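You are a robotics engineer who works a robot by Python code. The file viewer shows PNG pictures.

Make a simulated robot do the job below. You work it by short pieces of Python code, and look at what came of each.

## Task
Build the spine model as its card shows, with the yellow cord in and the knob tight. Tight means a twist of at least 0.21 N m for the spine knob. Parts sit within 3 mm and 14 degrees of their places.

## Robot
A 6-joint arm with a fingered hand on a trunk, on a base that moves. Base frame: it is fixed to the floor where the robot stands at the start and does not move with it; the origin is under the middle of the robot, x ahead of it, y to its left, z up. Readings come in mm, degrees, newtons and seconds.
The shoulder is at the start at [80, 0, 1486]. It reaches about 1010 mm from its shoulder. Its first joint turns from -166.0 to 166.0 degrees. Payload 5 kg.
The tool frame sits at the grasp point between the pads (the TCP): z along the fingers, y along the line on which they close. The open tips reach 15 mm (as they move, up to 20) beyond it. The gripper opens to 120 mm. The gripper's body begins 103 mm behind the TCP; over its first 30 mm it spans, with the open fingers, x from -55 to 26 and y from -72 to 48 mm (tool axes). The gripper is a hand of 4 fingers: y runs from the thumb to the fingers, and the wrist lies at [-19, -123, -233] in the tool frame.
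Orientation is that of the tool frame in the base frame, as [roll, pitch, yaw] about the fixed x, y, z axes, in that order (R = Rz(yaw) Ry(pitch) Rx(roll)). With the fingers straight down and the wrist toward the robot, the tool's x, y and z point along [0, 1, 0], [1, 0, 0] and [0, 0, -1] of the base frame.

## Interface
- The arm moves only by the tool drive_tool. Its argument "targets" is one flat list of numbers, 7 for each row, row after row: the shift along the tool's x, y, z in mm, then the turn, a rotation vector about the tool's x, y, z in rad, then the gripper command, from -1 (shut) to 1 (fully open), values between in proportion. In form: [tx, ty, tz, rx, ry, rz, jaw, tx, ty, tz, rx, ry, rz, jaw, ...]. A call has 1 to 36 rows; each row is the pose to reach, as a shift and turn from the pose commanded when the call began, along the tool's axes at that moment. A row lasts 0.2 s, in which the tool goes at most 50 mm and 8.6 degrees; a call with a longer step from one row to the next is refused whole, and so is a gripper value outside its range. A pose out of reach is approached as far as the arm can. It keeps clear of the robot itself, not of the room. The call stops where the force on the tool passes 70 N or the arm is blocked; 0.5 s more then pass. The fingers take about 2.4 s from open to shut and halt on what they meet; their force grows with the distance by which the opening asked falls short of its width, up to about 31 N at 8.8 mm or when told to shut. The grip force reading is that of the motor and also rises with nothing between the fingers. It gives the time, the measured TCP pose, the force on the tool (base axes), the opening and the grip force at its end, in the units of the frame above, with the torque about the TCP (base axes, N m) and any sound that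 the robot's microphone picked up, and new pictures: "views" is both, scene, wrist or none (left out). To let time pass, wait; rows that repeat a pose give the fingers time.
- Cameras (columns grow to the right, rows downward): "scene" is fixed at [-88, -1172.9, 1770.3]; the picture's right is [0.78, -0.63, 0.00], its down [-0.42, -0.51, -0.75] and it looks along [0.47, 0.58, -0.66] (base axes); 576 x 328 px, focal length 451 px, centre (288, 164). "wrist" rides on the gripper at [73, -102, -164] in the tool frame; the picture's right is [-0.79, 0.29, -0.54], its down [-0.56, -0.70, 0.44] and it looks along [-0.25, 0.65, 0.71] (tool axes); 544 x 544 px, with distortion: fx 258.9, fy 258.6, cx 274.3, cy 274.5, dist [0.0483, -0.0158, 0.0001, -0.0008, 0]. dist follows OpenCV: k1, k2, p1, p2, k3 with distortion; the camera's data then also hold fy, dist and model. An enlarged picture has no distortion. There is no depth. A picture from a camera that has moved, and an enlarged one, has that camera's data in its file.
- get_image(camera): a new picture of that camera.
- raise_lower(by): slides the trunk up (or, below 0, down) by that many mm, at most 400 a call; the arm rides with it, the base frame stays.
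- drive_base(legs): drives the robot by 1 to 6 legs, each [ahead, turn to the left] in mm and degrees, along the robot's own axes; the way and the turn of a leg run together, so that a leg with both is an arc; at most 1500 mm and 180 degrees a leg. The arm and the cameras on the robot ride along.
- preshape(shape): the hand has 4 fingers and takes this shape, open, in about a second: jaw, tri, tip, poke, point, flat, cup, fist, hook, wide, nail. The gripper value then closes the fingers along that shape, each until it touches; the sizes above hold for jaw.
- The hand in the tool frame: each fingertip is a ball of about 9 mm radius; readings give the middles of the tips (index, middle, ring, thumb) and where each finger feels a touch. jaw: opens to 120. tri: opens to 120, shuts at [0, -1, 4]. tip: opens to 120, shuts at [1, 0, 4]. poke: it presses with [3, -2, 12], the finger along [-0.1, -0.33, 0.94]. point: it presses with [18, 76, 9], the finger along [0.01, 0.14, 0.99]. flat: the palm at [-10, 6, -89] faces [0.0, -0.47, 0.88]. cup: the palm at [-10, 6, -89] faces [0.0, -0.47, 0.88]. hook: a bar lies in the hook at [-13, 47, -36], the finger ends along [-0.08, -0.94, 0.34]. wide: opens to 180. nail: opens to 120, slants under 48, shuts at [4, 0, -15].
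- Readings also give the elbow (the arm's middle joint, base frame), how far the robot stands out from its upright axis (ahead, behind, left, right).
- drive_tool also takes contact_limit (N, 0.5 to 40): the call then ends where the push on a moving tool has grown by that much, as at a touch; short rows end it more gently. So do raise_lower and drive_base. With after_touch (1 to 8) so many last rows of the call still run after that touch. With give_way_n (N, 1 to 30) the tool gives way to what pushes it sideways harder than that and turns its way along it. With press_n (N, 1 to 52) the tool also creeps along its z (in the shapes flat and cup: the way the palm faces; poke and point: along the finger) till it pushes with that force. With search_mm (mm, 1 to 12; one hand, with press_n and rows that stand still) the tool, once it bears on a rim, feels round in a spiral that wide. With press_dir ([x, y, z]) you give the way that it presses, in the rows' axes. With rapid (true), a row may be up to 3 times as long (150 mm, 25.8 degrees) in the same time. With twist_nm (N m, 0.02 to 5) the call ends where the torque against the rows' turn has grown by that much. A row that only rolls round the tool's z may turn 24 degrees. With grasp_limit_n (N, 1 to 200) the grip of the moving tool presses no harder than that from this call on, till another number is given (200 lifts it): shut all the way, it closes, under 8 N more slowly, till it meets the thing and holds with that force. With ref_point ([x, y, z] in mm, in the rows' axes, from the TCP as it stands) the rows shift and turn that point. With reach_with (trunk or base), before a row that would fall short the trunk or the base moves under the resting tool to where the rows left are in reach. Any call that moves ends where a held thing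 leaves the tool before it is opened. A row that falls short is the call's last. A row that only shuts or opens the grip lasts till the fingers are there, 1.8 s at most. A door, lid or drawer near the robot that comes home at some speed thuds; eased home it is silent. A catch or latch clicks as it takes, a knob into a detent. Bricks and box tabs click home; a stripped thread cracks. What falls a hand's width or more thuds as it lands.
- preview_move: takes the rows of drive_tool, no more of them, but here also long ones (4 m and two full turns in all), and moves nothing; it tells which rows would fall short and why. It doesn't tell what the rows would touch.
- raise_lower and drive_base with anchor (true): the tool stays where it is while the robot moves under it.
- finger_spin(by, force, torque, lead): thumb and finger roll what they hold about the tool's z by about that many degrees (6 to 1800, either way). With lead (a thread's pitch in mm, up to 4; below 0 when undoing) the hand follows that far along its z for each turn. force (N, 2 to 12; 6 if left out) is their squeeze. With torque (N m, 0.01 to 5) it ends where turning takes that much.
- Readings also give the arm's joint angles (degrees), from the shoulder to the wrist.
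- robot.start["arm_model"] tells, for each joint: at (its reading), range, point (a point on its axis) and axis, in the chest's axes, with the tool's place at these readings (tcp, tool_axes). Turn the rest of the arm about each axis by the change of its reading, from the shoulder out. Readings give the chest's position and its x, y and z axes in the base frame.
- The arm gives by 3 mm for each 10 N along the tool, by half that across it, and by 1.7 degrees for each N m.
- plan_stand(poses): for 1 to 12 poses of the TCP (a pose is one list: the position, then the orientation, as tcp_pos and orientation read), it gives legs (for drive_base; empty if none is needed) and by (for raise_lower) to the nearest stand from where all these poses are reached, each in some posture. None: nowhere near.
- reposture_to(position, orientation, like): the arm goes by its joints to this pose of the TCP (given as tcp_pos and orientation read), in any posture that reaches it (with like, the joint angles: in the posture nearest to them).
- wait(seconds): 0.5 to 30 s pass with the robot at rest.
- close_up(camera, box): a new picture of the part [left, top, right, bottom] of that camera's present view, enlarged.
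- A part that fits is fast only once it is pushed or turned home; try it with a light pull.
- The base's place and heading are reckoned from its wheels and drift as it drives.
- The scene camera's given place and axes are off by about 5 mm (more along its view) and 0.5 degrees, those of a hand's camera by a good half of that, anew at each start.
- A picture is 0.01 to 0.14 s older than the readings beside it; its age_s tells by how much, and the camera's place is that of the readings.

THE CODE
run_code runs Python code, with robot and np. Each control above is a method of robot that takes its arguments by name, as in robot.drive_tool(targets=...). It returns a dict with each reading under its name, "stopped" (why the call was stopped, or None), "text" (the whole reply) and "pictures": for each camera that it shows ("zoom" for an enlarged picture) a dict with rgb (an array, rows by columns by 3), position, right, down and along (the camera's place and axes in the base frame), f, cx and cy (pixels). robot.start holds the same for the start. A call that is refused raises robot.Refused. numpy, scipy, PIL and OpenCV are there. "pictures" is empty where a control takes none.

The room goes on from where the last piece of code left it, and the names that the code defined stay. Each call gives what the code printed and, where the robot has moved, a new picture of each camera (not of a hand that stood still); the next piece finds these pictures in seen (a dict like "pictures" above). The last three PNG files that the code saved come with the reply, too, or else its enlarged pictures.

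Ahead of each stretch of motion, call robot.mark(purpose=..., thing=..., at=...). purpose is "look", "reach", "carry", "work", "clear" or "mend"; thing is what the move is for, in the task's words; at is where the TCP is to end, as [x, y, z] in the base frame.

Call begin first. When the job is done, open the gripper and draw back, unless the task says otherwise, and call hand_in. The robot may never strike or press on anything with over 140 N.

Request:
begin()

```text
The code runs in /workdir/runs/start0.
time_s: 0.0
tcp_pos: [255.7, -547.8, 1024.8]
orientation: [180.0, 0.0, 90.0]
contact_force: [0.3, 0.6, -0.2]
ft_torque: [0.04, 0.01, -0.04]
width: 119.7
gripper_force: 0.0
shape: jaw
fingertips: [[7.8, 67.6, 4.2], [-13.5, 68.4, 5.4], [-36.2, 68.7, 0.2], [0.1, -69.1, 1.9]]
joint angles: [84.7, 31.1, 0.0, 82.7, 38.5, -105.8, -71.2]
elbow: [103.6, -242.2, 1154.7]
trunk travel left (down, up): [-765.0, 75.0]
robot x, y, heading: [2.5, 1.5, 0.0]
stands out: [348.0, 296.0, 338.0, 617.0]
chest position: [0.7, 0.2, 1485.0]
chest axes: [[1.0, 0.0, 0.0], [0.0, 1.0, 0.0002], [0.0, -0.0002, 1.0]]
at 0 s; pictures: scene, wrist
```

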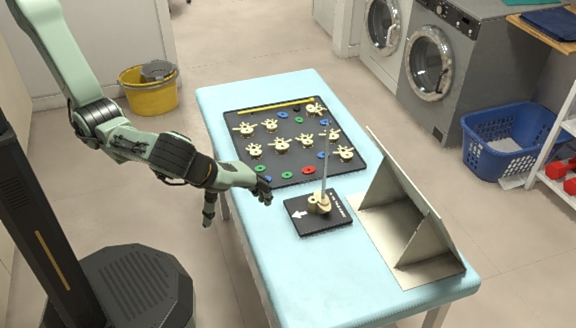

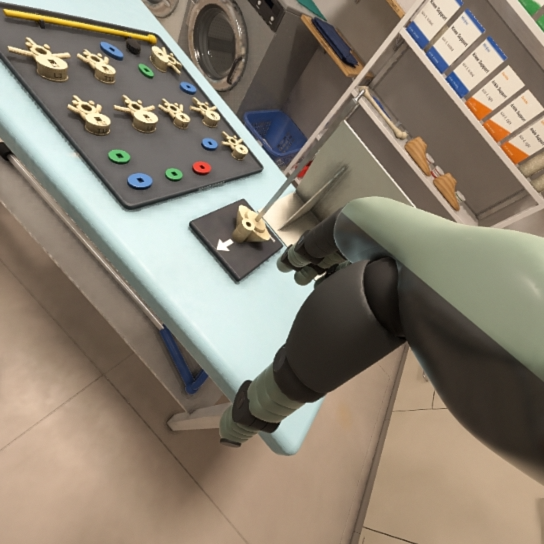

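```python
print(robot.start.keys())
print({k:v for k,v in robot.start.items() if k not in('pictures','text')})
for k,p in robot.start['pictures'].items():
    print(k,{a:b for a,b in p.items() if a!='rgb'})
r=robot.close_up(camera='scene',box=[215,85,375,195])
r=robot.close_up(camera='scene',box=[270,120,480,300])
r=robot.close_up(camera='wrist',box=[0,0,272,272])
```

```text
dict_keys(['stopped', 'text', 'time_s', 'tcp_pos', 'orientation', 'contact_force', 'ft_torque', 'width', 'gripper_force', 'shape', 'fingertips', 'joint angles', 'elbow', 'trunk travel left (down, up)', 'robot x, y, heading', 'stands out', 'chest position', 'chest axes', 'pictures', 'arm_model'])
{'stopped': None, 'time_s': 0.0, 'tcp_pos': [255.7, -547.8, 1024.8], 'orientation': [180.0, 0.0, 90.0], 'contact_force': [0.3, 0.6, -0.2], 'ft_torque': [0.04, 0.01, -0.04], 'width': 119.7, 'gripper_force': 0.0, 'shape': 'jaw', 'fingertips': [[7.8, 67.6, 4.2], [-13.5, 68.4, 5.4], [-36.2, 68.7, 0.2], [0.1, -69.1, 1.9]], 'joint angles': [84.7, 31.1, 0.0, 82.7, 38.5, -105.8, -71.2], 'elbow': [103.6, -242.2, 1154.7], 'trunk travel left (down, up)': [-765.0, 75.0], 'robot x, y, heading': [2.5, 1.5, 0.0], 'stands out': [348.0, 296.0, 338.0, 617.0], 'chest position': [0.7, 0.2, 1485.0], 'chest axes': [[1.0, 0.0, 0.0], [0.0, 1.0, 0.0002], [0.0, -0.0002, 1.0]], 'arm_model': {'at': [84.68, 31.1, 0.0, 82.73, 38.48, -105.76, -71.16], 'range': [[-164.0, 164.0], [-66.0, 124.0], [0.0, 0.0], [2.0, 147.0], [-164.0, 164.0], [-115.0, 115.0], [-172.0, 172.0]], 'point': [[79.9, 0.3, 105.1], [79.9, 0.3, 0.1], [85.8, -62.5, -104.5], [102.5, -242.2, -328.5], [113.2, -356.8, -319.9], [132.8, -567.3, -226.5], [174.9, -567.3, -282.4]], 'axis': [[0.0, -0.0002, -1.0], [-0.9957, -0.0927, 0.0], [0.0, 0.0, 0.0], [-0.9957, -0.0927, 0.0], [0.0848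, -0.9107, 0.4042], [-0.7561, -0.323, -0.5691], [0.6015, -0.0004, -0.7989]], 'slides': [False, False, False, False, False, False, False], 'tcp': [255.6, -547.9, -459.5], 'tool_axes': [[0.0001, 1.0, -0.0004], [1.0, -0.0001, -0.0004], [-0.0004, -0.0004, -1.0]]}}
scene {'position': array([  -88. , -1172.9,  1770.3]), 'right': array([ 0.7779, -0.6284,  0.    ]), 'down': array([-0.4154, -0.5143, -0.7503]), 'along': array([ 0.4714,  0.5837, -0.6611]), 'f': 450.6, 'cx': 288.0, 'cy': 164.0, 'age_s': 0.039}
wrist {'position': array([ 152.3, -475.5, 1189.5]), 'right': array([ 0.2884, -0.7901,  0.5409]), 'down': array([-0.7007, -0.5592, -0.4431]), 'along': array([ 0.6526, -0.2512, -0.7149]), 'f': 258.9, 'cx': 274.3, 'cy': 274.5, 'fy': 258.6, 'dist': array([ 0.0483, -0.0158,  0.0001, -0.0008,  0.    ]), 'model': 'radial', 'age_s': 0.043}
at 0 s; pictures: 002_zoom.png, 003_zoom.png, 004_zoom.png
```

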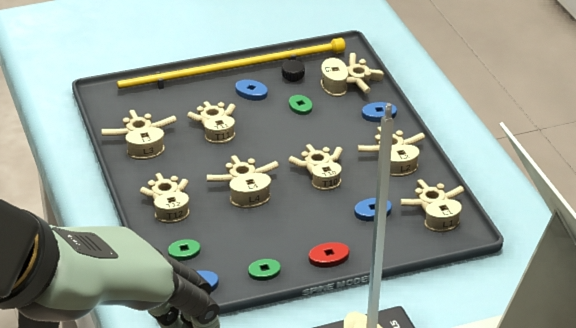

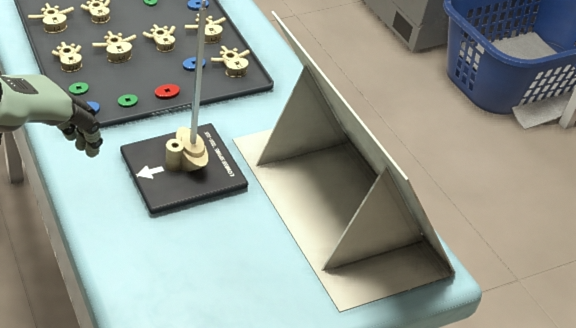

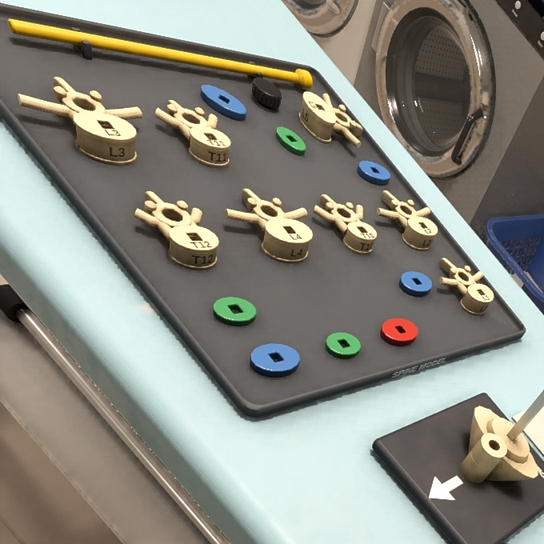

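```python
r=robot.close_up(camera='wrist',box=[180,80,400,300])
r=robot.close_up(camera='scene',box=[270,170,366,240])
r=robot.close_up(camera='wrist',box=[180,180,300,300])
```

```text
at 0 s; pictures: 005_zoom.png, 006_zoom.png, 007_zoom.png
```

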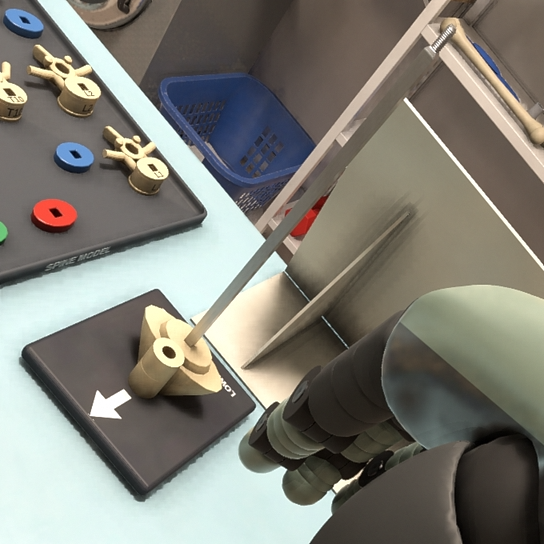

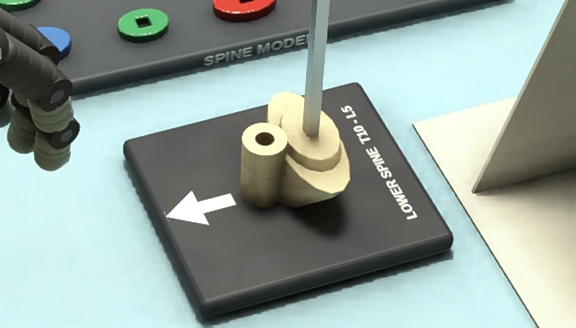

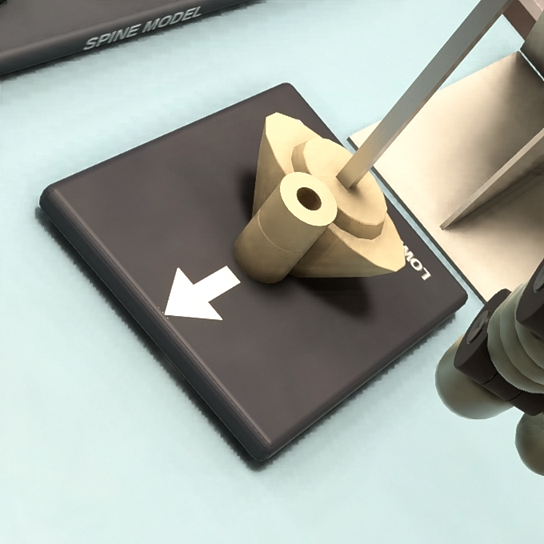

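```python
import cv2
from PIL import Image, ImageDraw
from scipy.spatial.transform import Rotation as Rot
np.set_printoptions(precision=1,suppress=True,linewidth=160)
def ray(p,u,v):
    fy=p.get('fy',p['f'])
    if 'dist' in p and p['dist'] is not None and np.any(p['dist']):
        K=np.array([[p['f'],0,p['cx']],[0,fy,p['cy']],[0,0,1.]])
        x,y=cv2.undistortPoints(np.array([[[u,v]]],float),K,np.array(p['dist'],float))[0,0]
    else:
        x,y=(u-p['cx'])/p['f'],(v-p['cy'])/fy
    d=np.array(p['along'])+x*np.array(p['right'])+y*np.array(p['down'])
    return np.array(p['position'],float),d/np.linalg.norm(d)
def onz(p,u,v,z):
    o,d=ray(p,u,v); return o+d*(z-o[2])/d[2]
def proj(p,X):
    X=np.atleast_2d(X)-np.array(p['position'])
    z=X@p['along']; x=X@p['right']/z; y=X@p['down']/z
    if 'dist' in p and p['dist'] is not None and np.any(p['dist']):
        k1,k2,p1,p2,k3=p['dist']; r2=x*x+y*y; k=1+k1*r2+k2*r2**2+k3*r2**3
        x,y=x*k+2*p1*x*y+p2*(r2+2*x*x),y*k+p1*(r2+2*y*y)+2*p2*x*y
    return np.stack([p['cx']+p['f']*x,p['cy']+p.get('fy',p['f'])*y],1)
def tri(obs):
    A=np.zeros((3,3));b=np.zeros(3);R=[]
    for p,u,v in obs:
        o,d=ray(p,u,v);M=np.eye(3)-np.outer(d,d);A+=M;b+=M@o;R.append((o,M))
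    X=np.linalg.solve(A,b)
    return X,[round(float(np.linalg.norm(M@(X-o))),1) for o,M in R]
def zoom(cam,box):
    return robot.close_up(camera=cam,box=[int(b) for b in box])['pictures']['zoom']
S0=robot.start['pictures']['scene'];W0=robot.start['pictures']['wrist']
zs=zoom('scene',[270,170,366,240]); zw=zoom('wrist',[180,180,300,300])
print({a:b for a,b in zs.items() if a!='rgb'},zs['rgb'].shape)
print({a:b for a,b in zw.items() if a!='rgb'},zw['rgb'].shape)
print('arrow tip',tri([(zs,166,216),(zw,164,315)]))
print('hole',tri([(zs,264,138),(zw,308,198)]))
print('rod foot',tri([(zs,312,133),(zw,346,182)]))
print('card corner',tri([(zs,413,124),(zw,348,140)]))
print('gusset',tri([(zs,476,191),(zw,444,228)]))
print('rod top',tri([(S0,323,114),(W0,361,93)]))
print('card top',tri([(S0,366,125),(W0,346,120)]))
```

```text
{'position': array([  -88. , -1172.9,  1770.3]), 'right': array([ 0.8, -0.6,  0. ]), 'down': array([-0.4, -0.5, -0.8]), 'along': array([ 0.5,  0.6, -0.7]), 'f': 2111.3, 'cx': 147.4, 'cy': -28.1, 'age_s': 0.039} (328, 576, 3)
{'position': array([ 152.3, -475.5, 1189.5]), 'right': array([ 0.3, -0.8,  0.5]), 'down': array([-0.7, -0.6, -0.4]), 'along': array([ 0.7, -0.3, -0.7]), 'f': 1178.2, 'cx': 426.5, 'cy': 427.7, 'age_s': 0.043} (544, 544, 3)
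arrow tip (array([ 482.4, -487.4,  785.1]), [3.3, 3.3])
hole (array([ 541.8, -509.2,  834.9]), [3.8, 3.8])
rod foot (array([ 571.7, -520.6,  829.6]), [4.0, 4.0])
card corner (array([ 669.1, -517. ,  772.1]), [3.8, 3.8])
gusset (array([ 657.1, -586.8,  773.9]), [3.8, 3.8])
rod top (array([ 558.1, -513.4, 1117.9]), [6.4, 6.4])
card top (array([ 693.5, -540.7, 1044.3]), [0.3, 0.3])
at 0 s; pictures: 008_zoom.png, 009_zoom.png
```

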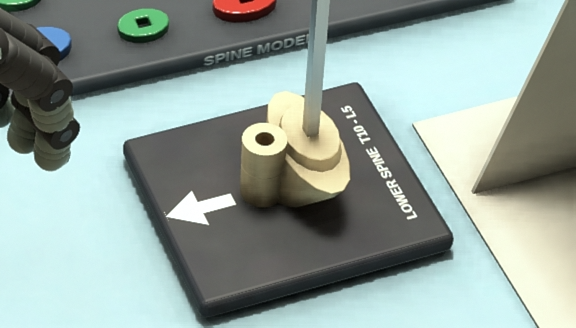

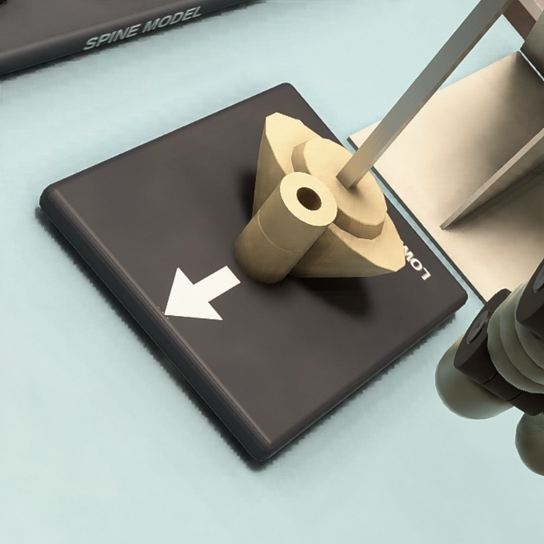

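```python
for n,(u,v,z) in dict(tA=(195,90,770),tB=(313,68,770),tC=(482,283,770),trayA=(222,112,775),trayB=(319,95,775),trayC=(367,166,775),cardbaseN=(402,291,772),cardbaseF=(466,272,772),cardtopR=(428,220,1044),cardtopL=(366,125,1044)).items():
    print(n,onz(S0,u,v,z))
def ortho(p,x0,x1,y0,y1,z,s=1.0):
    xs=np.arange(x1,x0,-1/s); ys=np.arange(y1,y0,-1/s)
    X,Y=np.meshgrid(xs,ys,indexing='ij')
    P=np.stack([X.ravel(),Y.ravel(),np.full(X.size,z)],1)
    uv=proj(p,P).astype(np.float32)
    return cv2.remap(p['rgb'],uv[:,0].reshape(X.shape)-.5,uv[:,1].reshape(X.shape)-.5,cv2.INTER_CUBIC)
im=ortho(S0,200,1200,-1100,300,772,0.7)
Image.fromarray(im).save('o.png')
```

```text
tA [617.  310.9 770. ]
tB [1115.5  141.   770. ]
tC [ 723.  -966.5  770. ]
trayA [614.3 100.6 775. ]
trayB [984.4 -44.6 775. ]
trayC [ 819.7 -467.   775. ]
cardbaseN [ 542.5 -852.8  772. ]
cardbaseF [ 718.2 -921.   772. ]
cardtopR [ 548.9 -860.4 1044. ]
cardtopL [ 694.2 -540.1 1044. ]
at 0 s; pictures: o.png
```

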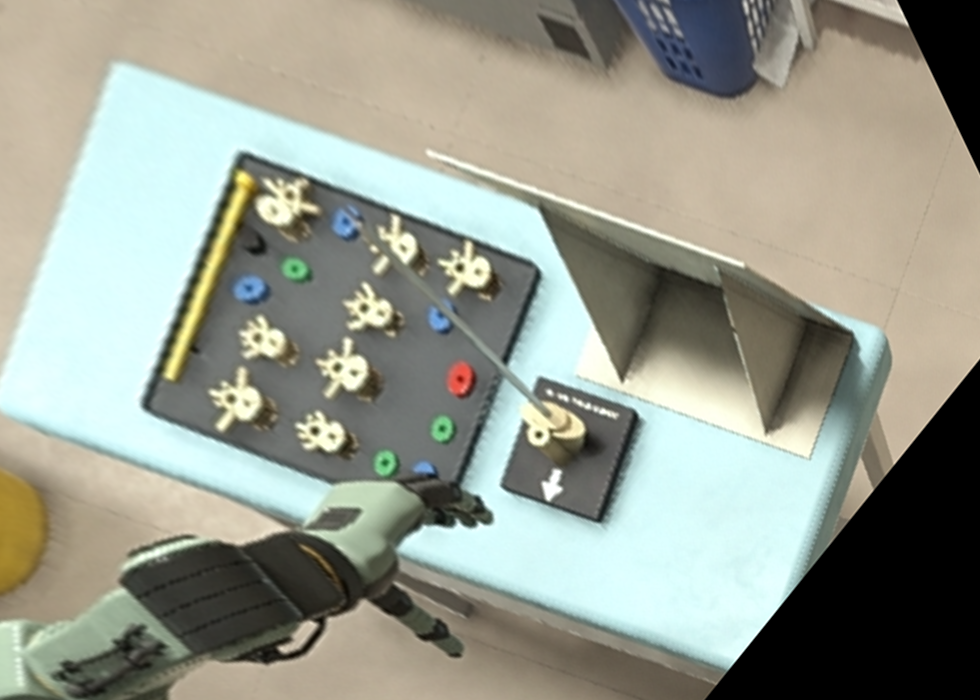

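```python
a=zoom('scene',[0,130,340,328])
b=zoom('scene',[0,0,290,240])
c=zoom('wrist',[0,130,340,470])
```

```text
at 0 s; pictures: 010_zoom.png, 011_zoom.png, 012_zoom.png
```

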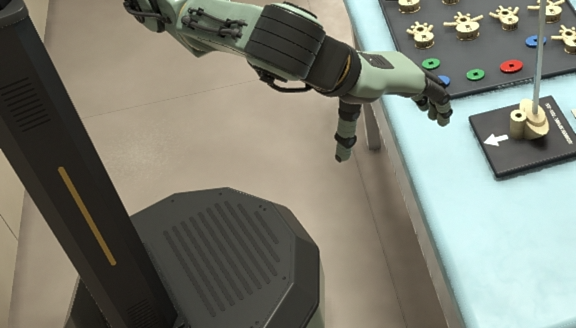

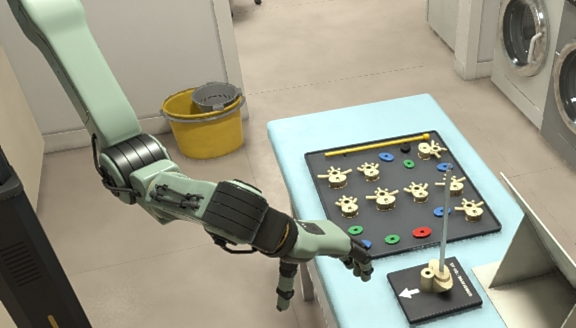

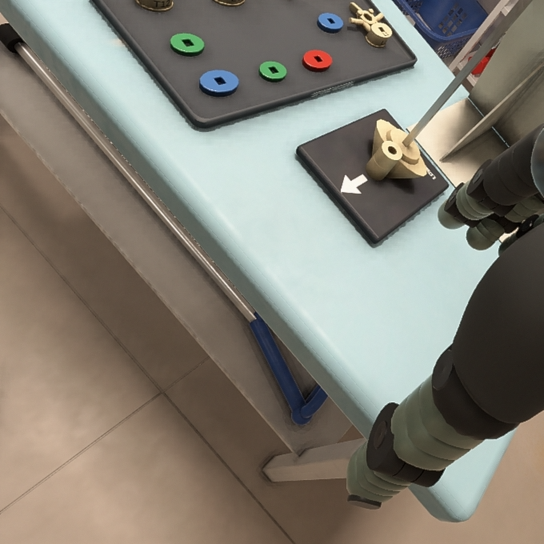

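```python
zA=zoom('wrist',[0,15,125,140])
zB=zoom('wrist',[95,10,215,130])
zC=zoom('wrist',[145,85,260,200])
```

```text
at 0 s; pictures: 013_zoom.png, 014_zoom.png, 015_zoom.png
```

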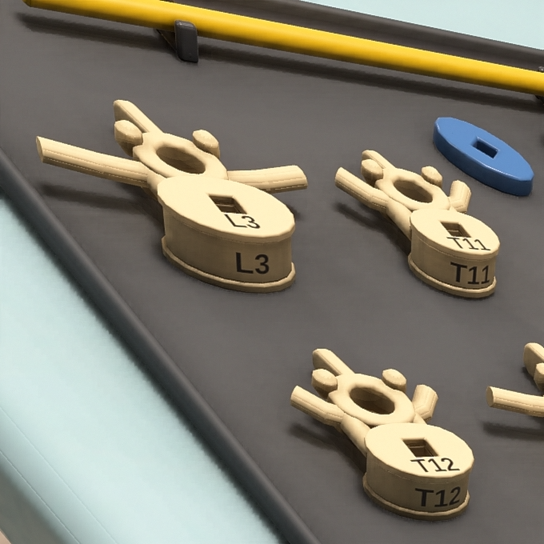

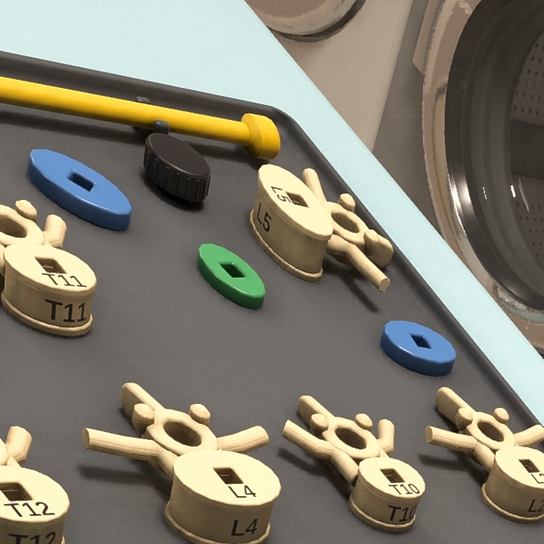

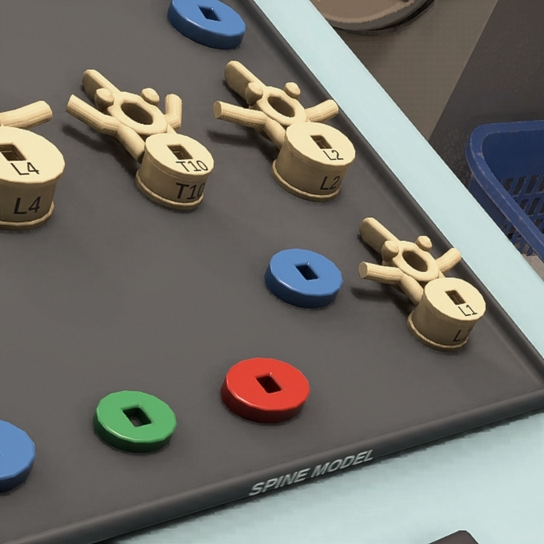

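```python
AM=robot.start['arm_model']
AT=np.array(AM['at']);RNG=np.array(AM['range']);PT=np.array(AM['point']);AX=np.array(AM['axis'])
TCP0=np.array(AM['tcp']);R0=np.array(AM['tool_axes']).T
JI=[0,1,3,4,5,6]
def rv(a,th):
    a=a/np.linalg.norm(a);K=np.array([[0,-a[2],a[1]],[a[2],0,-a[0]],[-a[1],a[0],0]])
    return np.eye(3)+np.sin(th)*K+(1-np.cos(th))*K@K
def fk(q,full=False):
    R=np.eye(3);t=np.zeros(3);ps=[];axs=[]
    for j in JI:
        ps.append(R@PT[j]+t);axs.append(R@AX[j])
        Rj=rv(AX[j],np.radians(q[j]-AT[j]))
        t=t+R@(PT[j]-Rj@PT[j]);R=R@Rj
    if full: return R@TCP0+t,R@R0,np.array(ps),np.array(axs)
    return R@TCP0+t,R@R0
def ik(p,R,q0,it=60):
    q=np.array(q0,float)
    for i in range(it):
        pp,RR,ps,axs=fk(q,True)
        e=np.r_[(p-pp)/300,Rot.from_matrix(R@RR.T).as_rotvec()]
        if np.linalg.norm(e)<1e-4: break
        J=np.vstack([np.cross(axs,pp-ps).T/300,axs.T])
        dq=np.linalg.solve(J.T@J+1e-4*np.eye(6),J.T@e)
        m=np.abs(dq).max()
        if m>0.4: dq*=0.4/m
        q[JI]+=np.degrees(dq); q=np.clip(q,RNG[:,0],RNG[:,1])
    return q,np.linalg.norm(e)
def margin(q): return min(min(q[j]-RNG[j,0],RNG[j,1]-q[j]) for j in JI)
print(fk(AT,True))
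p,R,ps,axs=fk(AT,True)
print('tool frame pts',(ps-p)@R, np.round(axs@R,3).tolist())
zS1=zoom('scene',[215,85,375,195])
P0={}
for n,(s,w,z) in dict(L3=((146,134),(224,203),zA),T11=((219,122),(457,229),zA),T12=((171,197),(421,446),zA),L5=((334,69),(297,199),zB),L4=((250,184),(228,474),zB),T10=((326,169),(180,152),zC),L2=((403,150),(320,142),zC),L1=((441,207),(456,297),zC),red=((328,252),(268,383),zC),g1=((264,267),(135,417),zC),b1=((373,207),(306,272),zC),b2=((378,110),(420,341),zB),b3=((251,87),(83,182),zB),g2=((300,103),(233,271),zB),knob=((293,66),(177,155),zB),cordhead=((338,45),(260,135),zB)).items():
    X,e=tri([(zS1,*s),(z,*w)]);P0[n]=X;print(n,X,e)
for n,(u,v,z) in dict(baseF=(193,283,300),baseF2=(172,255,300),baseL=(133,240,300)).items(): print(n,onz(S0,u,v,z),onz(S0,u,v,400))
```

```text
(array([ 255.6, -547.9, -459.5]), array([[ 0.,  1., -0.],
       [ 1., -0., -0.],
       [-0., -0., -1.]]), array([[  79.9,    0.3,  105.1],
       [  79.9,    0.3,    0.1],
       [ 102.5, -242.2, -328.5],
       [ 113.2, -356.8, -319.9],
       [ 132.8, -567.3, -226.5],
       [ 174.9, -567.3, -282.4]]), array([[ 0. , -0. , -1. ],
       [-1. , -0.1,  0. ],
       [-1. , -0.1,  0. ],
       [ 0.1, -0.9,  0.4],
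       [-0.8, -0.3, -0.6],
       [ 0.6, -0. , -0.8]]))
tool frame pts [[ 548.  -176.  -564.7]
 [ 548.  -175.9 -459.7]
 [ 305.6 -153.2 -131.1]
 [ 191.  -142.5 -139.6]
 [ -19.5 -122.9 -232.9]
 [ -19.5  -80.8 -177.1]] [[0.0, 0.0, 1.0], [-0.093, -0.996, 0.0], [-0.093, -0.996, 0.0], [-0.911, 0.085, -0.404], [-0.323, -0.756, 0.57], [-0.0, 0.602, 0.799]]
L3 [606.  -81.2 805.6] [5.1, 5.1]
T11 [ 685.3 -121.2  809.6] [5.1, 5.1]
T12 [ 561.2 -196.3  804.5] [3.8, 3.8]
L5 [ 861.2 -128.5  815. ] [5.6, 5.6]
L4 [ 646.1 -231.8  806.2] [6.8, 6.8]
T10 [ 732.4 -264.7  803.4] [5.3, 5.3]
L2 [ 825.2 -296.   803.5] [4.2, 4.2]
L1 [ 784.8 -400.9  807. ] [4.9, 4.9]
red [ 652.3 -363.   788.1] [5.0, 5.0]
g1 [ 585.6 -334.5  782.8] [4.2, 4.2]
b1 [ 741.6 -337.1  788.7] [5.4, 5.4]
b2 [ 865.7 -207.6  795.1] [6.1, 6.1]
b3 [769.6 -76.  798.8] [5.2, 5.2]
g2 [ 800.3 -135.7  794.2] [5.5, 5.5]
knob [835.1 -79.3 804.6] [5.5, 5.5]
cordhead [914.3 -75.8 802. ] [5.7, 5.7]
baseF [ 250.3 -179.8  300. ] [ 227.3 -247.4  400. ]
baseF2 [250.8 -12.  300. ] [227.8 -91.  400. ]
baseL [161.7 158.3 300. ] [144.7  67.7 400. ]
at 0 s; pictures: 016_zoom.png
```

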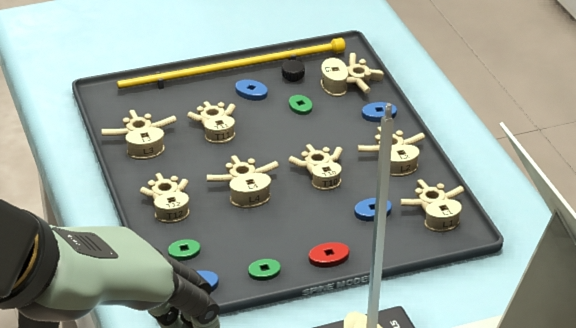

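```python
robot.mark(purpose='reach',thing='first disc',at=robot.start['tcp_pos'])
r=robot.preshape(shape='tip');print(r['text'])
a=zoom('scene',[170,140,300,240])
```

```text
time_s: 0.9
tcp_pos: [255.6, -547.9, 1024.9]
orientation: [180.0, 0.0, 90.0]
contact_force: [-0.1, -0.5, 0.5]
ft_torque: [0.0, 0.02, 0.03]
width: 115.7
gripper_force: 0.1
shape: tip
fingertips: [[-0.7, 63.4, 5.0], [-11.5, -4.4, -50.0], [-32.9, -7.5, -63.2], [-0.5, -69.6, 2.0]]
joint angles: [84.7, 31.1, 0.0, 82.8, 38.5, -105.7, -71.1]
elbow: [103.6, -242.2, 1154.7]
trunk travel left (down, up): [-765.0, 75.0]
robot x, y, heading: [2.5, 1.5, 0.0]
stands out: [332.0, 296.0, 338.0, 617.0]
chest position: [0.5, 0.2, 1485.0]
chest axes: [[1.0, 0.0, 0.0], [0.0, 1.0, 0.0002], [0.0, -0.0002, 1.0]]
at 1 s; pictures: scene, wrist, 018_zoom.png
```

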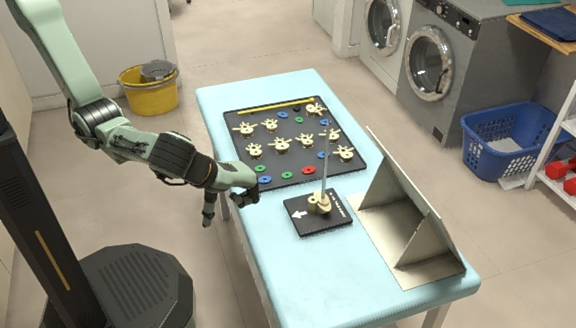

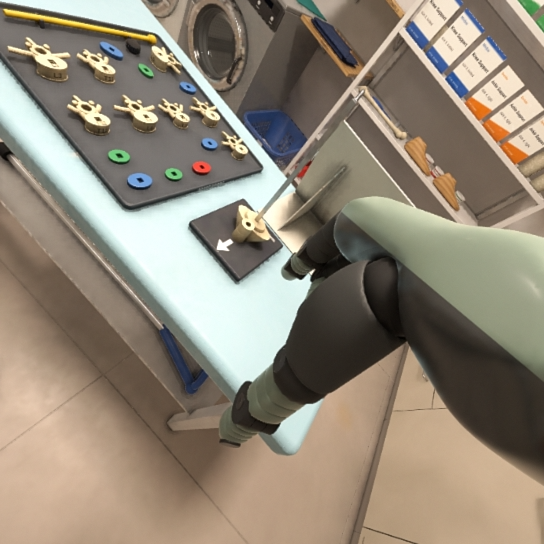

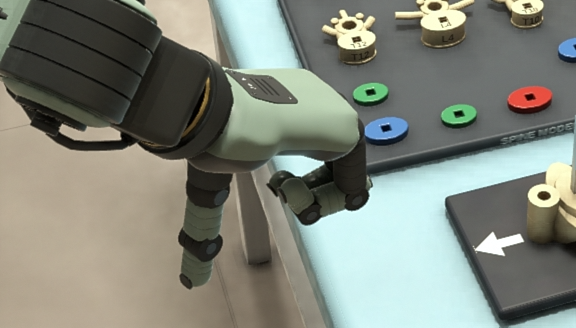

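```python
def mosaic(cam,x0,y0,x1,y1,step):
    out=[]
    for y in range(y0,y1,step[1]):
        for x in range(x0,x1,step[0]):
            out.append(zoom(cam,[x,y,x+step[0],y+step[1]]))
    return out
TA=np.radians(-20.3);U=np.array([np.cos(TA),np.sin(TA),0]);V=np.array([-np.sin(TA),np.cos(TA),0]);Z=np.array([0,0,1.])
def uvz(X): return np.array([X@U,X@V,X[2]])
def xyz(u,v,z): return u*U+v*V+z*Z
def orthoT(ps,u0,u1,v0,v1,z,s=2.0,grid=50):
    us=np.arange(u1,u0,-1/s); vs=np.arange(v1,v0,-1/s)
    A,B=np.meshgrid(us,vs,indexing='ij')
    P=A.ravel()[:,None]*U+B.ravel()[:,None]*V+z*Z
    out=np.zeros(A.shape+(3,),np.uint8)
    if isinstance(ps,dict): ps=[ps]
    for p in ps:
        uv=proj(p,P).astype(np.float32);h,w=p['rgb'].shape[:2]
        mx=uv[:,0].reshape(A.shape)-.5;my=uv[:,1].reshape(A.shape)-.5
        ok=(mx>=-.5)&(mx<=w-.5)&(my>=-.5)&(my<=h-.5)&(((P-p['position'])@p['along']).reshape(A.shape)>0)
        im=cv2.remap(p['rgb'],mx,my,cv2.INTER_CUBIC,borderMode=cv2.BORDER_REPLICATE);out[ok]=im[ok]
    if grid:
        for u in np.arange(np.ceil(u0/grid)*grid,u1,grid):
            y=int((u1-u)*s);cv2.line(out,(0,y),(12,y),(255,0,255),1);cv2.putText(out,str(int(u)),(13,y+4),0,0.4,(255,0,255),1)
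        for v in np.arange(np.ceil(v0/grid)*grid,v1,grid):
            x=int((v1-v)*s);cv2.line(out,(x,0),(x,12),(255,0,255),1);cv2.putText(out,str(int(v)),(x-10,24),0,0.4,(255,0,255),1)
    return out
MS0=mosaic('scene',210,85,402,250,(96,55))
MW0=mosaic('wrist',0,0,300,300,(100,100))
Image.fromarray(orthoT(MS0,520,960,-380,300,800,1.8)).save('a.png')
Image.fromarray(orthoT(MW0,520,960,-380,300,800,1.8)).save('b.png')
```

```text
at 1 s; pictures: a.png, b.png
```

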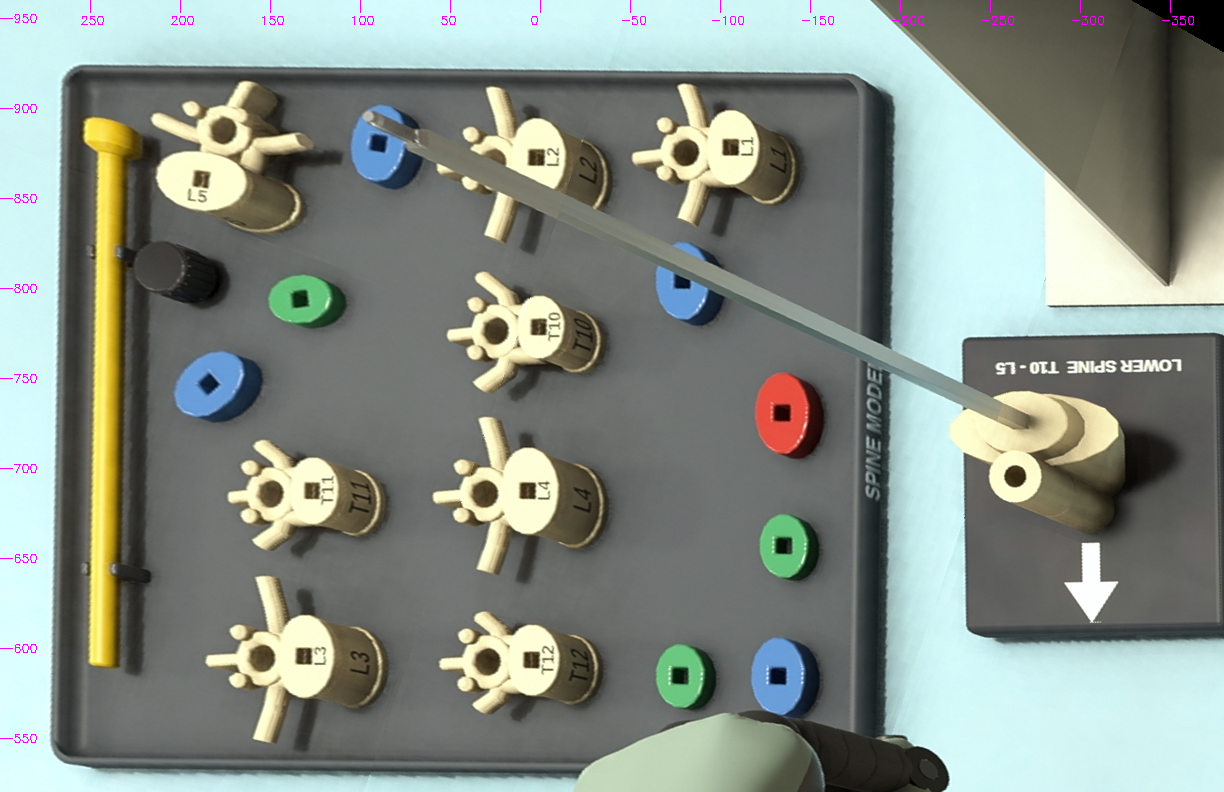

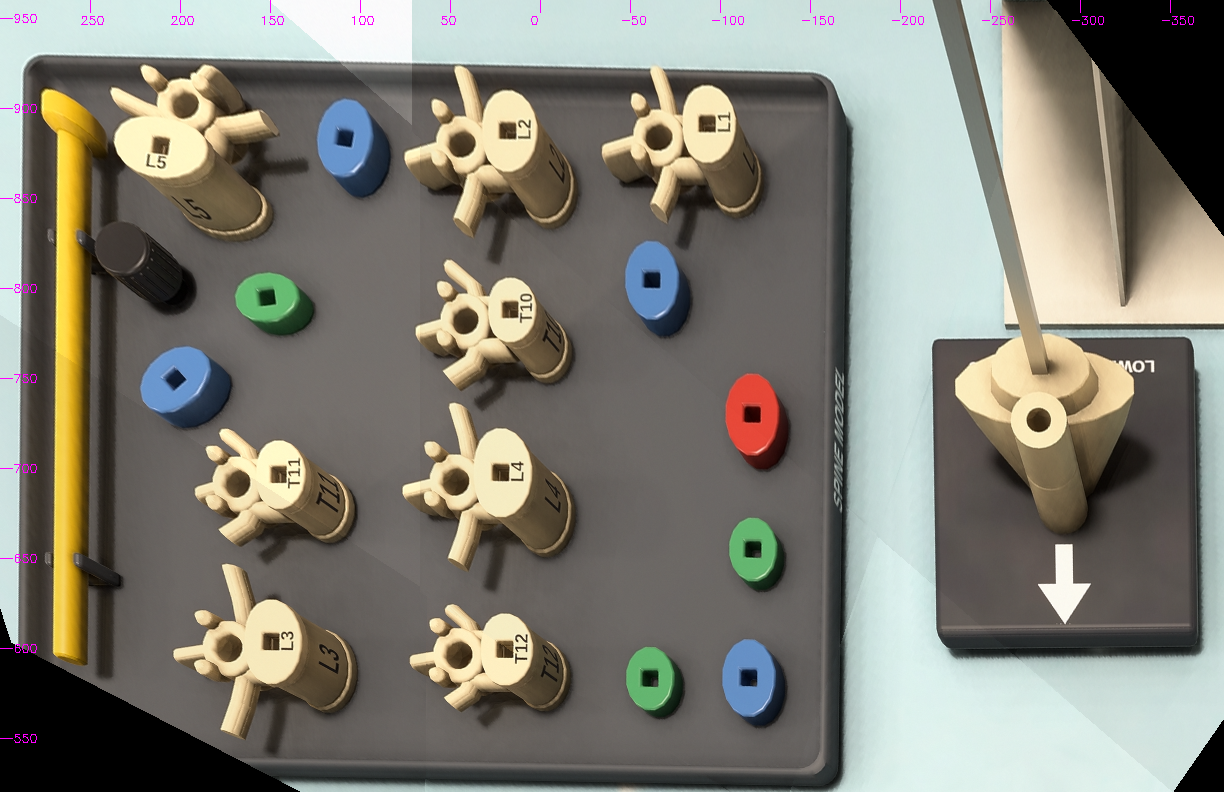

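```python
zl=zoom('wrist',[120,300,320,500]); zs2=zoom('scene',[180,170,330,328]); zs3=zoom('scene',[60,220,252,328])
print('foot',uvz(onz(W0,168,424,0)),uvz(onz(W0,172,417,0)))
for z in (150,200,250,300):
    print(z,'shelf',uvz(onz(W0,0,200,z)),uvz(onz(W0,182,412,z)),'mop',uvz(onz(W0,10,152,z+20)),uvz(onz(W0,160,330,z+20)),uvz(onz(W0,187,392,z+20)))
print('table edge',[uvz(onz(S0,u,v,765)) for u,v in[(195,92),(232,205),(276,325)]])
print('washer',uvz(onz(S0,435,143,0)),uvz(onz(S0,395,88,0)),'bucket',uvz(onz(S0,155,112,0)),uvz(onz(S0,178,100,0)))
```

```text
foot [ 526.8 -580.4    0. ] [ 550.8 -572.9    0. ]
150 shelf [554.5 387.5 150. ] [ 551.7 -563.3  150. ] mop [673.8 556.  170. ] [ 662.2 -288.1  170. ] [ 597.6 -523.8  170. ]
200 shelf [542.6 349.9 200. ] [ 539.9 -555.1  200. ] mop [655.9 509.4 220. ] [ 644.8 -293.3  220. ] [ 583.4 -517.4  220. ]
250 shelf [530.7 312.4 250. ] [ 528.2 -546.9  250. ] mop [637.9 462.9 270. ] [ 627.5 -298.4  270. ] [ 569.2 -511.   270. ]
300 shelf [518.9 274.9 300. ] [ 516.5 -538.7  300. ] mop [620.  416.3 320. ] [ 610.1 -303.6  320. ] [ 555.  -504.6  320. ]
table edge [array([468.9, 498.5, 765. ]), array([ 465.8, -174.5,  765. ]), array([ 474.7, -594.3,  765. ])]
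washer [1903.7  667.5    0. ] [1981.1 1322.7    0. ] bucket [ 276.  1573.6    0. ] [ 446.6 1672.2    0. ]
at 1 s; pictures: 035_zoom.png, 036_zoom.png, 037_zoom.png
```

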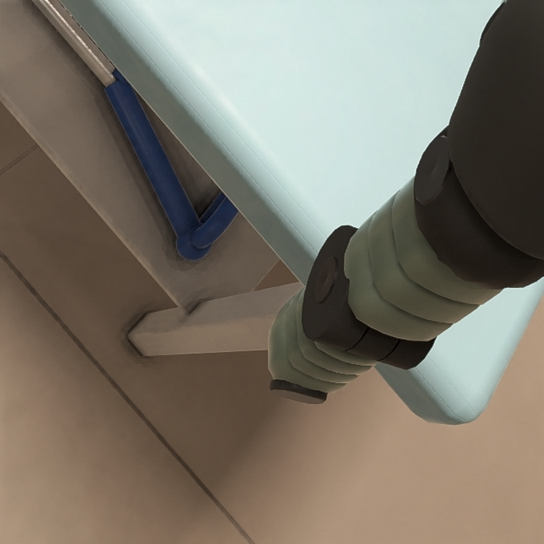

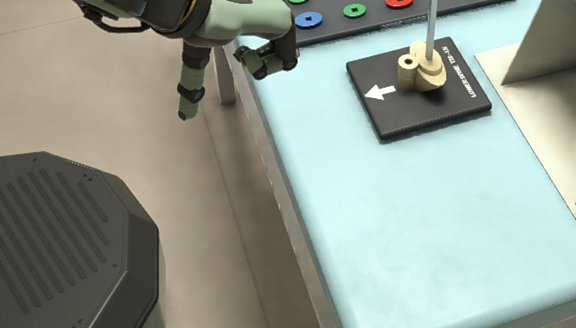

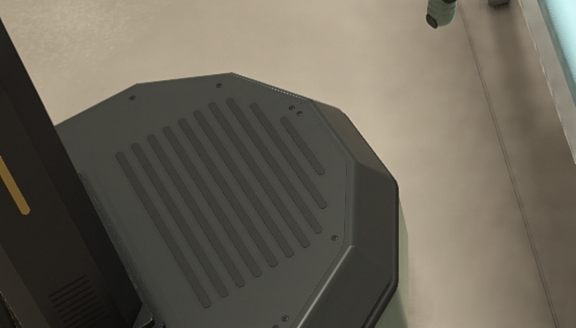

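```python
def Rhand(psi,th,roll=0):
    h=np.cos(np.radians(psi))*U+np.sin(np.radians(psi))*V;t=np.radians(th)
    x=np.cos(t)*h+np.sin(t)*Z;z=np.sin(t)*h-np.cos(t)*Z
    R=np.stack([x,np.cross(z,x),z],1)
    return rv(h,np.radians(roll))@R
WR=np.array([-19.5,-122.9,-232.9]);FA=np.array([0,0.602,0.799])
SH=np.array([79.9,0.3,0.1])
_,_,ps0,ax0=fk(AT,True)
def ik_all(p,R,seed=None):
    # chest frame; returns the solutions (elbow down) for both wrist flips
    w=p+R@WR; d=w-SH; az=np.degrees(np.arctan2(d[1],d[0]))
    sols=[]
    for q5,q6 in((0,-90),(90,-60),(-90,-60),(0,90),(90,60),(-90,60)):
        for q7 in (-100,0,100):
            q,e=ik(p,R,[-az,50,0,60,q5,q6,q7],40)
            if e<1e-3 and not any(np.abs(q-s).max()<2 for s in sols): sols.append(q)
    return sols
def to_chest(p,R,st):
    bu,bv,hd,cz=st; Rb=rv(Z,TA+np.radians(hd)); o=xyz(bu,bv,cz)
    return Rb.T@(p-o),Rb.T@R
def quick(p,R,st):
    # analytic: reach and wrist pitch
    pc,Rc=to_chest(p,R,st); w=pc+Rc@WR-SH; D=np.linalg.norm(w)
    L1=np.linalg.norm(ps0[2]-SH);L2=np.linalg.norm(ps0[4]-ps0[2])
    if D>L1+L2-3: return D,None,None
    hz=np.array([w[0],w[1],0]);hz/=np.linalg.norm(hz);el=np.arcsin(w[2]/D)
    a=np.arccos((L1**2+D*D-L2**2)/(2*L1*D))
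    E=L1*(np.cos(el-a)*hz+np.sin(el-a)*Z)
    off=np.arccos(ax0[3]@(ps0[4]-ps0[2])/L2)
    fe=np.arctan2((w-E)[2],(w-E)@hz)+off
    f=np.cos(fe)*hz+np.sin(fe)*Z
    return D,np.degrees(np.arccos(f@(Rc@FA))),E[2]+st[3]
print(np.linalg.norm(ps0[2]-SH),np.linalg.norm(ps0[4]-ps0[2]))
for q4 in (2,10,20,40): 
    q=AT.copy();q[3]=q4;print(q4,np.linalg.norm(fk(q,True)[2][4]-SH))
VT=dict(L5=(855,175,167),L4=(686,5,-90),L3=(595,130,-90),L2=(872,2,-90),L1=(875,-105,-90),T12=(593,4,-90),T11=(686,125,-90),T10=(778,0,-90))
for st in [(175,100,0,1150),(175,200,0,1150),(175,100,0,1250),(175,200,0,1250),(200,150,0,1200)]:
  for al in (0,-15):
    print(st,al)
    o=[]
    for n,(u,v,ps_) in VT.items():
        D,pi,ez=quick(xyz(u,v,792),Rhand(ps_+(al if n=='L5' else -al),30),st);o.append(f"{n}:{D:.0f}/{pi and round(pi)}")
    for z in (835,1140):
        D,pi,ez=quick(xyz(712,-294,z),Rhand(0,30),st);o.append(f"rod{z}:{D:.0f}/{pi and round(pi)}/{ez and round(ez)}")
    print('  ',' '.join(o))
```

```text
409.0170778830635 342.0703144091869
2 748.2935734394601
10 750.9821033537851
20 749.2388065866152
40 728.8409596718108
(175, 100, 0, 1150) 0
   L5:726/116 L4:580/155 L3:518/169 L2:759/None L1:765/None T12:491/159 T11:600/162 T10:668/147 rod835:440/97/784 rod1140:460/133/993
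(175, 100, 0, 1150) -15
   L5:688/113 L4:545/148 L3:494/162 L2:723/130 L1:725/124 T12:458/152 T11:572/156 T10:633/142 rod835:440/97/784 rod1140:460/133/993
(175, 200, 0, 1150) 0
   L5:743/116 L4:582/148 L3:496/161 L2:761/None L1:781/None T12:494/150 T11:581/156 T10:670/141 rod835:508/90/810 rod1140:525/122/1008
(175, 200, 0, 1150) -15
   L5:708/116 L4:543/140 L3:465/154 L2:722/125 L1:738/115 T12:455/143 T11:548/150 T10:631/135 rod835:508/90/810 rod1140:525/122/1008
(175, 100, 0, 1250) 0
   L5:755/None L4:616/145 L3:558/158 L2:787/None L1:793/None T12:534/151 T11:635/150 T10:699/135 rod835:478/81/860 rod1140:430/124/1004
(175, 100, 0, 1250) -15
   L5:718/102 L4:584/140 L3:536/154 L2:753/None L1:754/None T12:503/145 T11:609/147 T10:666/132 rod835:478/81/860 rod1140:430/124/1004
(175, 200, 0, 1250) 0
   L5:771/None L4:618/139 L3:538/153 L2:789/None L1:808/None T12:536/143 T11:617/146 T10:702/130 rod835:541/75/884 rod1140:499/114/1025
(175, 200, 0, 1250) -15
   L5:738/104 L4:581/133 L3:509/147 L2:751/None L1:767/None T12:500/135 T11:586/141 T10:664/126 rod835:541/75/884 rod1140:499/114/1025
(200, 150, 0, 1200) 0
   L5:722/117 L4:572/149 L3:501/163 L2:747/123 L1:760/None T12:487/152 T11:582/157 T10:658/142 rod835:472/87/825 rod1140:458/126/1000
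(200, 150, 0, 1200) -15
   L5:687/113 L4:536/142 L3:475/157 L2:710/127 L1:719/119 T12:453/145 T11:553/151 T10:621/137 rod835:472/87/825 rod1140:458/126/1000
at 1 s; pictures: none, as the robot has not moved
```

```python
def Rof(o): return Rot.from_euler('xyz',o,degrees=True).as_matrix()
Rt=Rof(robot.start['orientation']);pt=np.array(robot.start['tcp_pos'])
CAMp=Rt.T@(W0['position']-pt);CAMR=Rt.T@np.stack([W0['right'],W0['down'],W0['along']],1)
print(CAMp,np.round(CAMR,3).tolist())
def camat(p,R):
    C=R@CAMR;return dict(position=p+R@CAMp,right=C[:,0],down=C[:,1],along=C[:,2],f=258.9,fy=258.6,cx=274.3,cy=274.5,dist=W0['dist'])
hm=np.zeros((544,544),np.uint8)
cv2.fillPoly(hm,[np.array([(215,445),(217,405),(245,370),(275,345),(300,285),(275,275),(285,250),(330,208),(350,190),(400,192),(480,214),(544,232),(544,490),(470,450),(410,355),(340,395),(285,425),(240,450)])],1)
c1=uvz(onz(S0,366,125,1044));c2=uvz(onz(S0,466,272,772));print(c1,c2,uvz(onz(S0,404,290,772)),uvz(onz(S0,347,194,772)),uvz(onz(S0,418,190,1044)))
CT=np.array([838,0,1044.]);CB=np.array([992,0,778.])
cp=np.array([xyz(*(CT+(CB-CT)*a+np.array([0,v,0]))) for a in (0,.5,1) for v in(-270,-445,-620)])
cn=xyz(266,0,154);cn/=np.linalg.norm(cn);cdn=xyz(*(CB-CT));cdn/=np.linalg.norm(cdn)
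HANDS=np.array([[0,63,5,12],[0,-70,2,12],[-20,25,-28,28],[-15,45,-70,45],[-15,-10,-115,50],[0,-65,-70,25],[-19,-60,-150,50],[-19,-123,-233,60],[73,-102,-164,40]],float)
def dcard(X):
    d=X-xyz(838,-270,1044);a=np.clip(d@cdn,0,308);b=np.clip(d@V,-350,0)
    return np.linalg.norm(d-a[:,None]*cdn-b[:,None]*V,axis=1)
def score(p,R,st,verb=False):
    D,pi,ez=quick(p,R,st)
    if pi is None or pi>108 or D>735 or pi<15: return -1
    H=p+HANDS[:,:3]@R.T
    cl=(dcard(H)-HANDS[:,3]).min()
    if cl<55 or (H[:,2]-HANDS[:,3]).min()<900: return -1
    c=camat(p,R)
    if ((cp-c['position'])@c['along']).min()<50: return -1
    uv=proj(c,cp)
    if uv.min()<15 or uv.max()>529: return -1
    m=np.zeros((544,544),np.uint8);cv2.fillConvexPoly(m,cv2.convexHull(uv.astype(np.int32)),1)
    if (m&hm).any(): return -1
    a=proj(c,cp+cdn)-uv;b=proj(c,cp+V)-uv
    s=[np.linalg.svd(np.stack([a[i],b[i]]),compute_uv=False)[1] for i in range(9)]
    if ((c['position']-cp[0])@cn)<0: return -1
    if verb: print('D',D,'pitch',pi,'clear',cl,'res',np.round(s,2).tolist(),'cam',uvz(c['position']))
    return 0.5*min(s)+0.5*s[4]
rng=np.random.default_rng(0)
for st in [(175,30,0,1485),(175,30,0,1350),(175,-50,0,1350),(175,30,0,1250)]:
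    best=(-1,)
    for i in range(12000):
        R=Rhand(rng.uniform(-60,120),rng.uniform(-30,70),rng.uniform(-60,60))
        d=xyz(1,rng.uniform(-.8,0),rng.uniform(-.6,.2));w=xyz(st[0]+80,st[1],st[3])+d/np.linalg.norm(d)*rng.uniform(700,734)
        p=w-R@WR;s=score(p,R,st)
        if s>best[0]: best=(s,p,R)
    if best[0]>0:
        for i in range(1500):
            R=Rot.from_rotvec(rng.normal(size=3)*.04).as_matrix()@best[2];p=best[1]+best[2]@WR-R@WR+rng.normal(size=3)*8;s=score(p,R,st)
            if s>best[0]: best=(s,p,R)
        print(st,round(best[0],3),uvz(best[1]),'x',np.round(uvz(best[2][:,0]),2).tolist(),'z',np.round(uvz(best[2][:,2]),2).tolist());score(best[1],best[2],st,True)
    else: print(st,'none')
```

```text
[  72.3 -103.4 -164.7] [[-0.79, -0.559, -0.251], [0.288, -0.701, 0.653], [-0.541, 0.443, 0.715]]
[ 838.4 -265.7 1044. ] [ 993.1 -614.6  772. ] [ 811.  -610.7  772. ] [ 815.3 -249.7  772. ] [ 840.8 -529.8 1044. ]
code11:33: RuntimeWarning: invalid value encountered in arccos
  return D,np.degrees(np.arccos(f@(Rc@FA))),E[2]+st[3]
(175, 30, 0, 1485) 0.389 [ 838.5 -411.8 1168.8] x [0.85, -0.51, -0.09] z [-0.03, 0.12, -0.99]
D 734.1283729434821 pitch 107.28427541628639 clear 106.61892793294274 res [0.88, 0.67, 0.49, 0.6, 0.48, 0.38, 0.43, 0.36, 0.3] cam [ 958.8 -381.4 1335. ]
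(175, 30, 0, 1350) 0.224 [ 965.  -267.2 1217.6] x [0.83, 0.35, -0.42] z [-0.34, -0.29, -0.9]
D 732.8648978005361 pitch 99.43716621696518 clear 188.08850407851756 res [0.78, 0.39, 0.21, 0.51, 0.3, 0.18, 0.36, 0.23, 0.15] cam [1035.2 -102.5 1322.4]
(175, -50, 0, 1350) 0.237 [ 993.8 -427.7 1213.7] x [-0.79, 0.38, -0.48] z [0.01, -0.78, -0.63]
D 734.5849134762659 pitch 89.18778300557587 clear 220.51751365058257 res [1.02, 0.85, 0.45, 0.39, 0.33, 0.24, 0.2, 0.17, 0.14] cam [ 872.5 -324.2 1346.4]
(175, 30, 0, 1250) none
at 1 s; pictures: none, as the robot has not moved
```

```python
from scipy.spatial.transform import Slerp
class St: pass
G=St();G.log=[];G.views=[]
def upd(r,cmd=None):
    G.r=r;G.p=np.array(r['tcp_pos']);G.R=Rof(r['orientation']);G.q=np.array(r['joint angles'])
    G.cp=np.array(r['chest position']);G.cR=np.array(r['chest axes']).T
    if cmd is None: G.cmd=(G.p.copy(),G.R.copy())
    else: G.cmd=cmd
    G.log.append({k:v for k,v in r.items() if k not in('pictures','text')})
def brief(r):
    print('t',r['time_s'],'uvz',uvz(np.array(r['tcp_pos'])),'ori',r['orientation'],'F',r['contact_force'],'T',r['ft_torque'],'w',r['width'],'gf',r['gripper_force'],'q',r['joint angles'],'stopped',r['stopped'])
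    known=('time_s','tcp_pos','orientation','contact_force:','ft_torque','width','gripper_force','shape','joint angles','elbow','trunk travel','robot x','stands out','chest ')
    for l in r['text'].split('\n'):
        if not l.startswith(known): print('   ',l)
def dense(wps,blend=40):
    # wps: [(p,R,jaw)], first is the start; corners are rounded
    P=[];RR=[];J=[]
    def seglen(a,b): return max(np.linalg.norm(b[0]-a[0]),Rot.from_matrix(a[1].T@b[1]).magnitude()*180/np.pi*48/8.3,1e-6)
    def lerp(a,b,t): return (a[0]+(b[0]-a[0])*t,a[1]@Rot.from_rotvec(Rot.from_matrix(a[1].T@b[1]).as_rotvec()*t).as_matrix(),a[2]+(b[2]-a[2])*t)
    out=[wps[0][:3]];cur=wps[0][:3]
    for i in range(1,len(wps)):
        b=wps[i][:3]
        if i<len(wps)-1:
            bl=wps[i][3] if len(wps[i])>3 else blend
            a=wps[i-1][:3];c=wps[i+1][:3];la,lc=seglen(a,b),seglen(b,c)
            s=lerp(b,a,min(bl/la,.5));e=lerp(b,c,min(bl/lc,.5))
            out+=[lerp(cur,s,t) for t in np.linspace(0,1,15)[1:]]
            out+=[lerp(lerp(s,b,t),lerp(b,e,t),t) for t in np.linspace(0,1,13)[1:]];cur=e
        else: out+=[lerp(cur,b,t) for t in np.linspace(0,1,15)[1:]]
    L=np.r_[0,np.cumsum([seglen(out[i],out[i+1]) for i in range(len(out)-1)])]
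    return out,L,lerp
def plan(wps,speed=44,blend=40,acc=16,jaw0=None):
    st=(G.cmd[0],G.cmd[1],G.jaw if jaw0 is None else jaw0)
    out,L,lerp=dense([st]+list(wps),blend)
    n=1
    while True:
        v=np.array([min(speed,acc*(i+1),acc*(n-i)) for i in range(n)],float)
        if v.sum()>=L[-1]: break
        n+=1
    s=np.cumsum(v)/v.sum()*L[-1];res=[]
    for x in s:
        i=min(max(np.searchsorted(L,x)-1,0),len(L)-2);res.append(lerp(out[i],out[i+1],min(1,(x-L[i])/max(L[i+1]-L[i],1e-9))))
    return res
def rows(poses):
    p0,R0_=G.cmd;t=[]
    for p,R,j in poses: t+=list(R0_.T@(p-p0))+list(Rot.from_matrix(R0_.T@R).as_rotvec())+[float(np.clip(j,-1,1))]
    return [float(x) for x in t]
def simq(poses,q=None,dz=0,verb=True):
    q=G.q.copy() if q is None else q;Q=[];worst=0;step=0
    for p,R,j in poses:
        q2,e=ik(G.cR.T@(p-G.cp-dz*Z),G.cR.T@R,q);step=max(step,np.abs(q2-q).max());q=q2;Q.append(q);worst=max(worst,e)
    Q=np.array(Q)
    if verb: print('rows',len(Q),'ikerr',round(worst,4),'maxstep',round(step,1),'min',Q.min(0),'max',Q.max(0),'end',Q[-1])
    return Q
def run(poses,views='none',**kw):
    r=robot.drive_tool(targets=rows(poses),views=views,**kw) if views!='none' else robot.drive_tool(targets=rows(poses),**kw)
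    G.jaw=poses[-1][2]
    ok=r['stopped'] is None and not any(k in kw for k in('press_n','give_way_n','search_mm')) and np.linalg.norm(np.array(r['tcp_pos'])-poses[-1][0])<6
    upd(r,(poses[-1][0].copy(),poses[-1][1].copy()) if ok else None);brief(r)
    return r
G.jaw=1.0
robot.mark(purpose='look',thing='card',at=list(xyz(430,-515,1025)))
r=robot.drive_base(legs=[[176,-20.3]]);upd(r);brief(r);print(r['robot x, y, heading'],r['stands out'],uvz(G.cp))
```

```text
t 2.7 uvz [ 418.6 -518.8 1026.4] ori [-180.0, -0.1, 69.5] F [-0.5, 0.5, -0.2] T [0.0, -0.02, -0.02] w 115.7 gf 0.1 q [84.6, 31.1, 0.0, 82.7, 38.5, -105.8, -71.1] stopped None
    fingertips: [[-0.7, 63.4, 5.0], [-11.9, -5.3, -55.2], [-32.3, -8.6, -65.4], [-0.5, -69.6, 2.0]]
[162.4, -34.7, -21.0] [331.0, 296.0, 338.0, 617.0] [ 163.5   30.  1485.6]
at 3 s; pictures: scene, wrist
```

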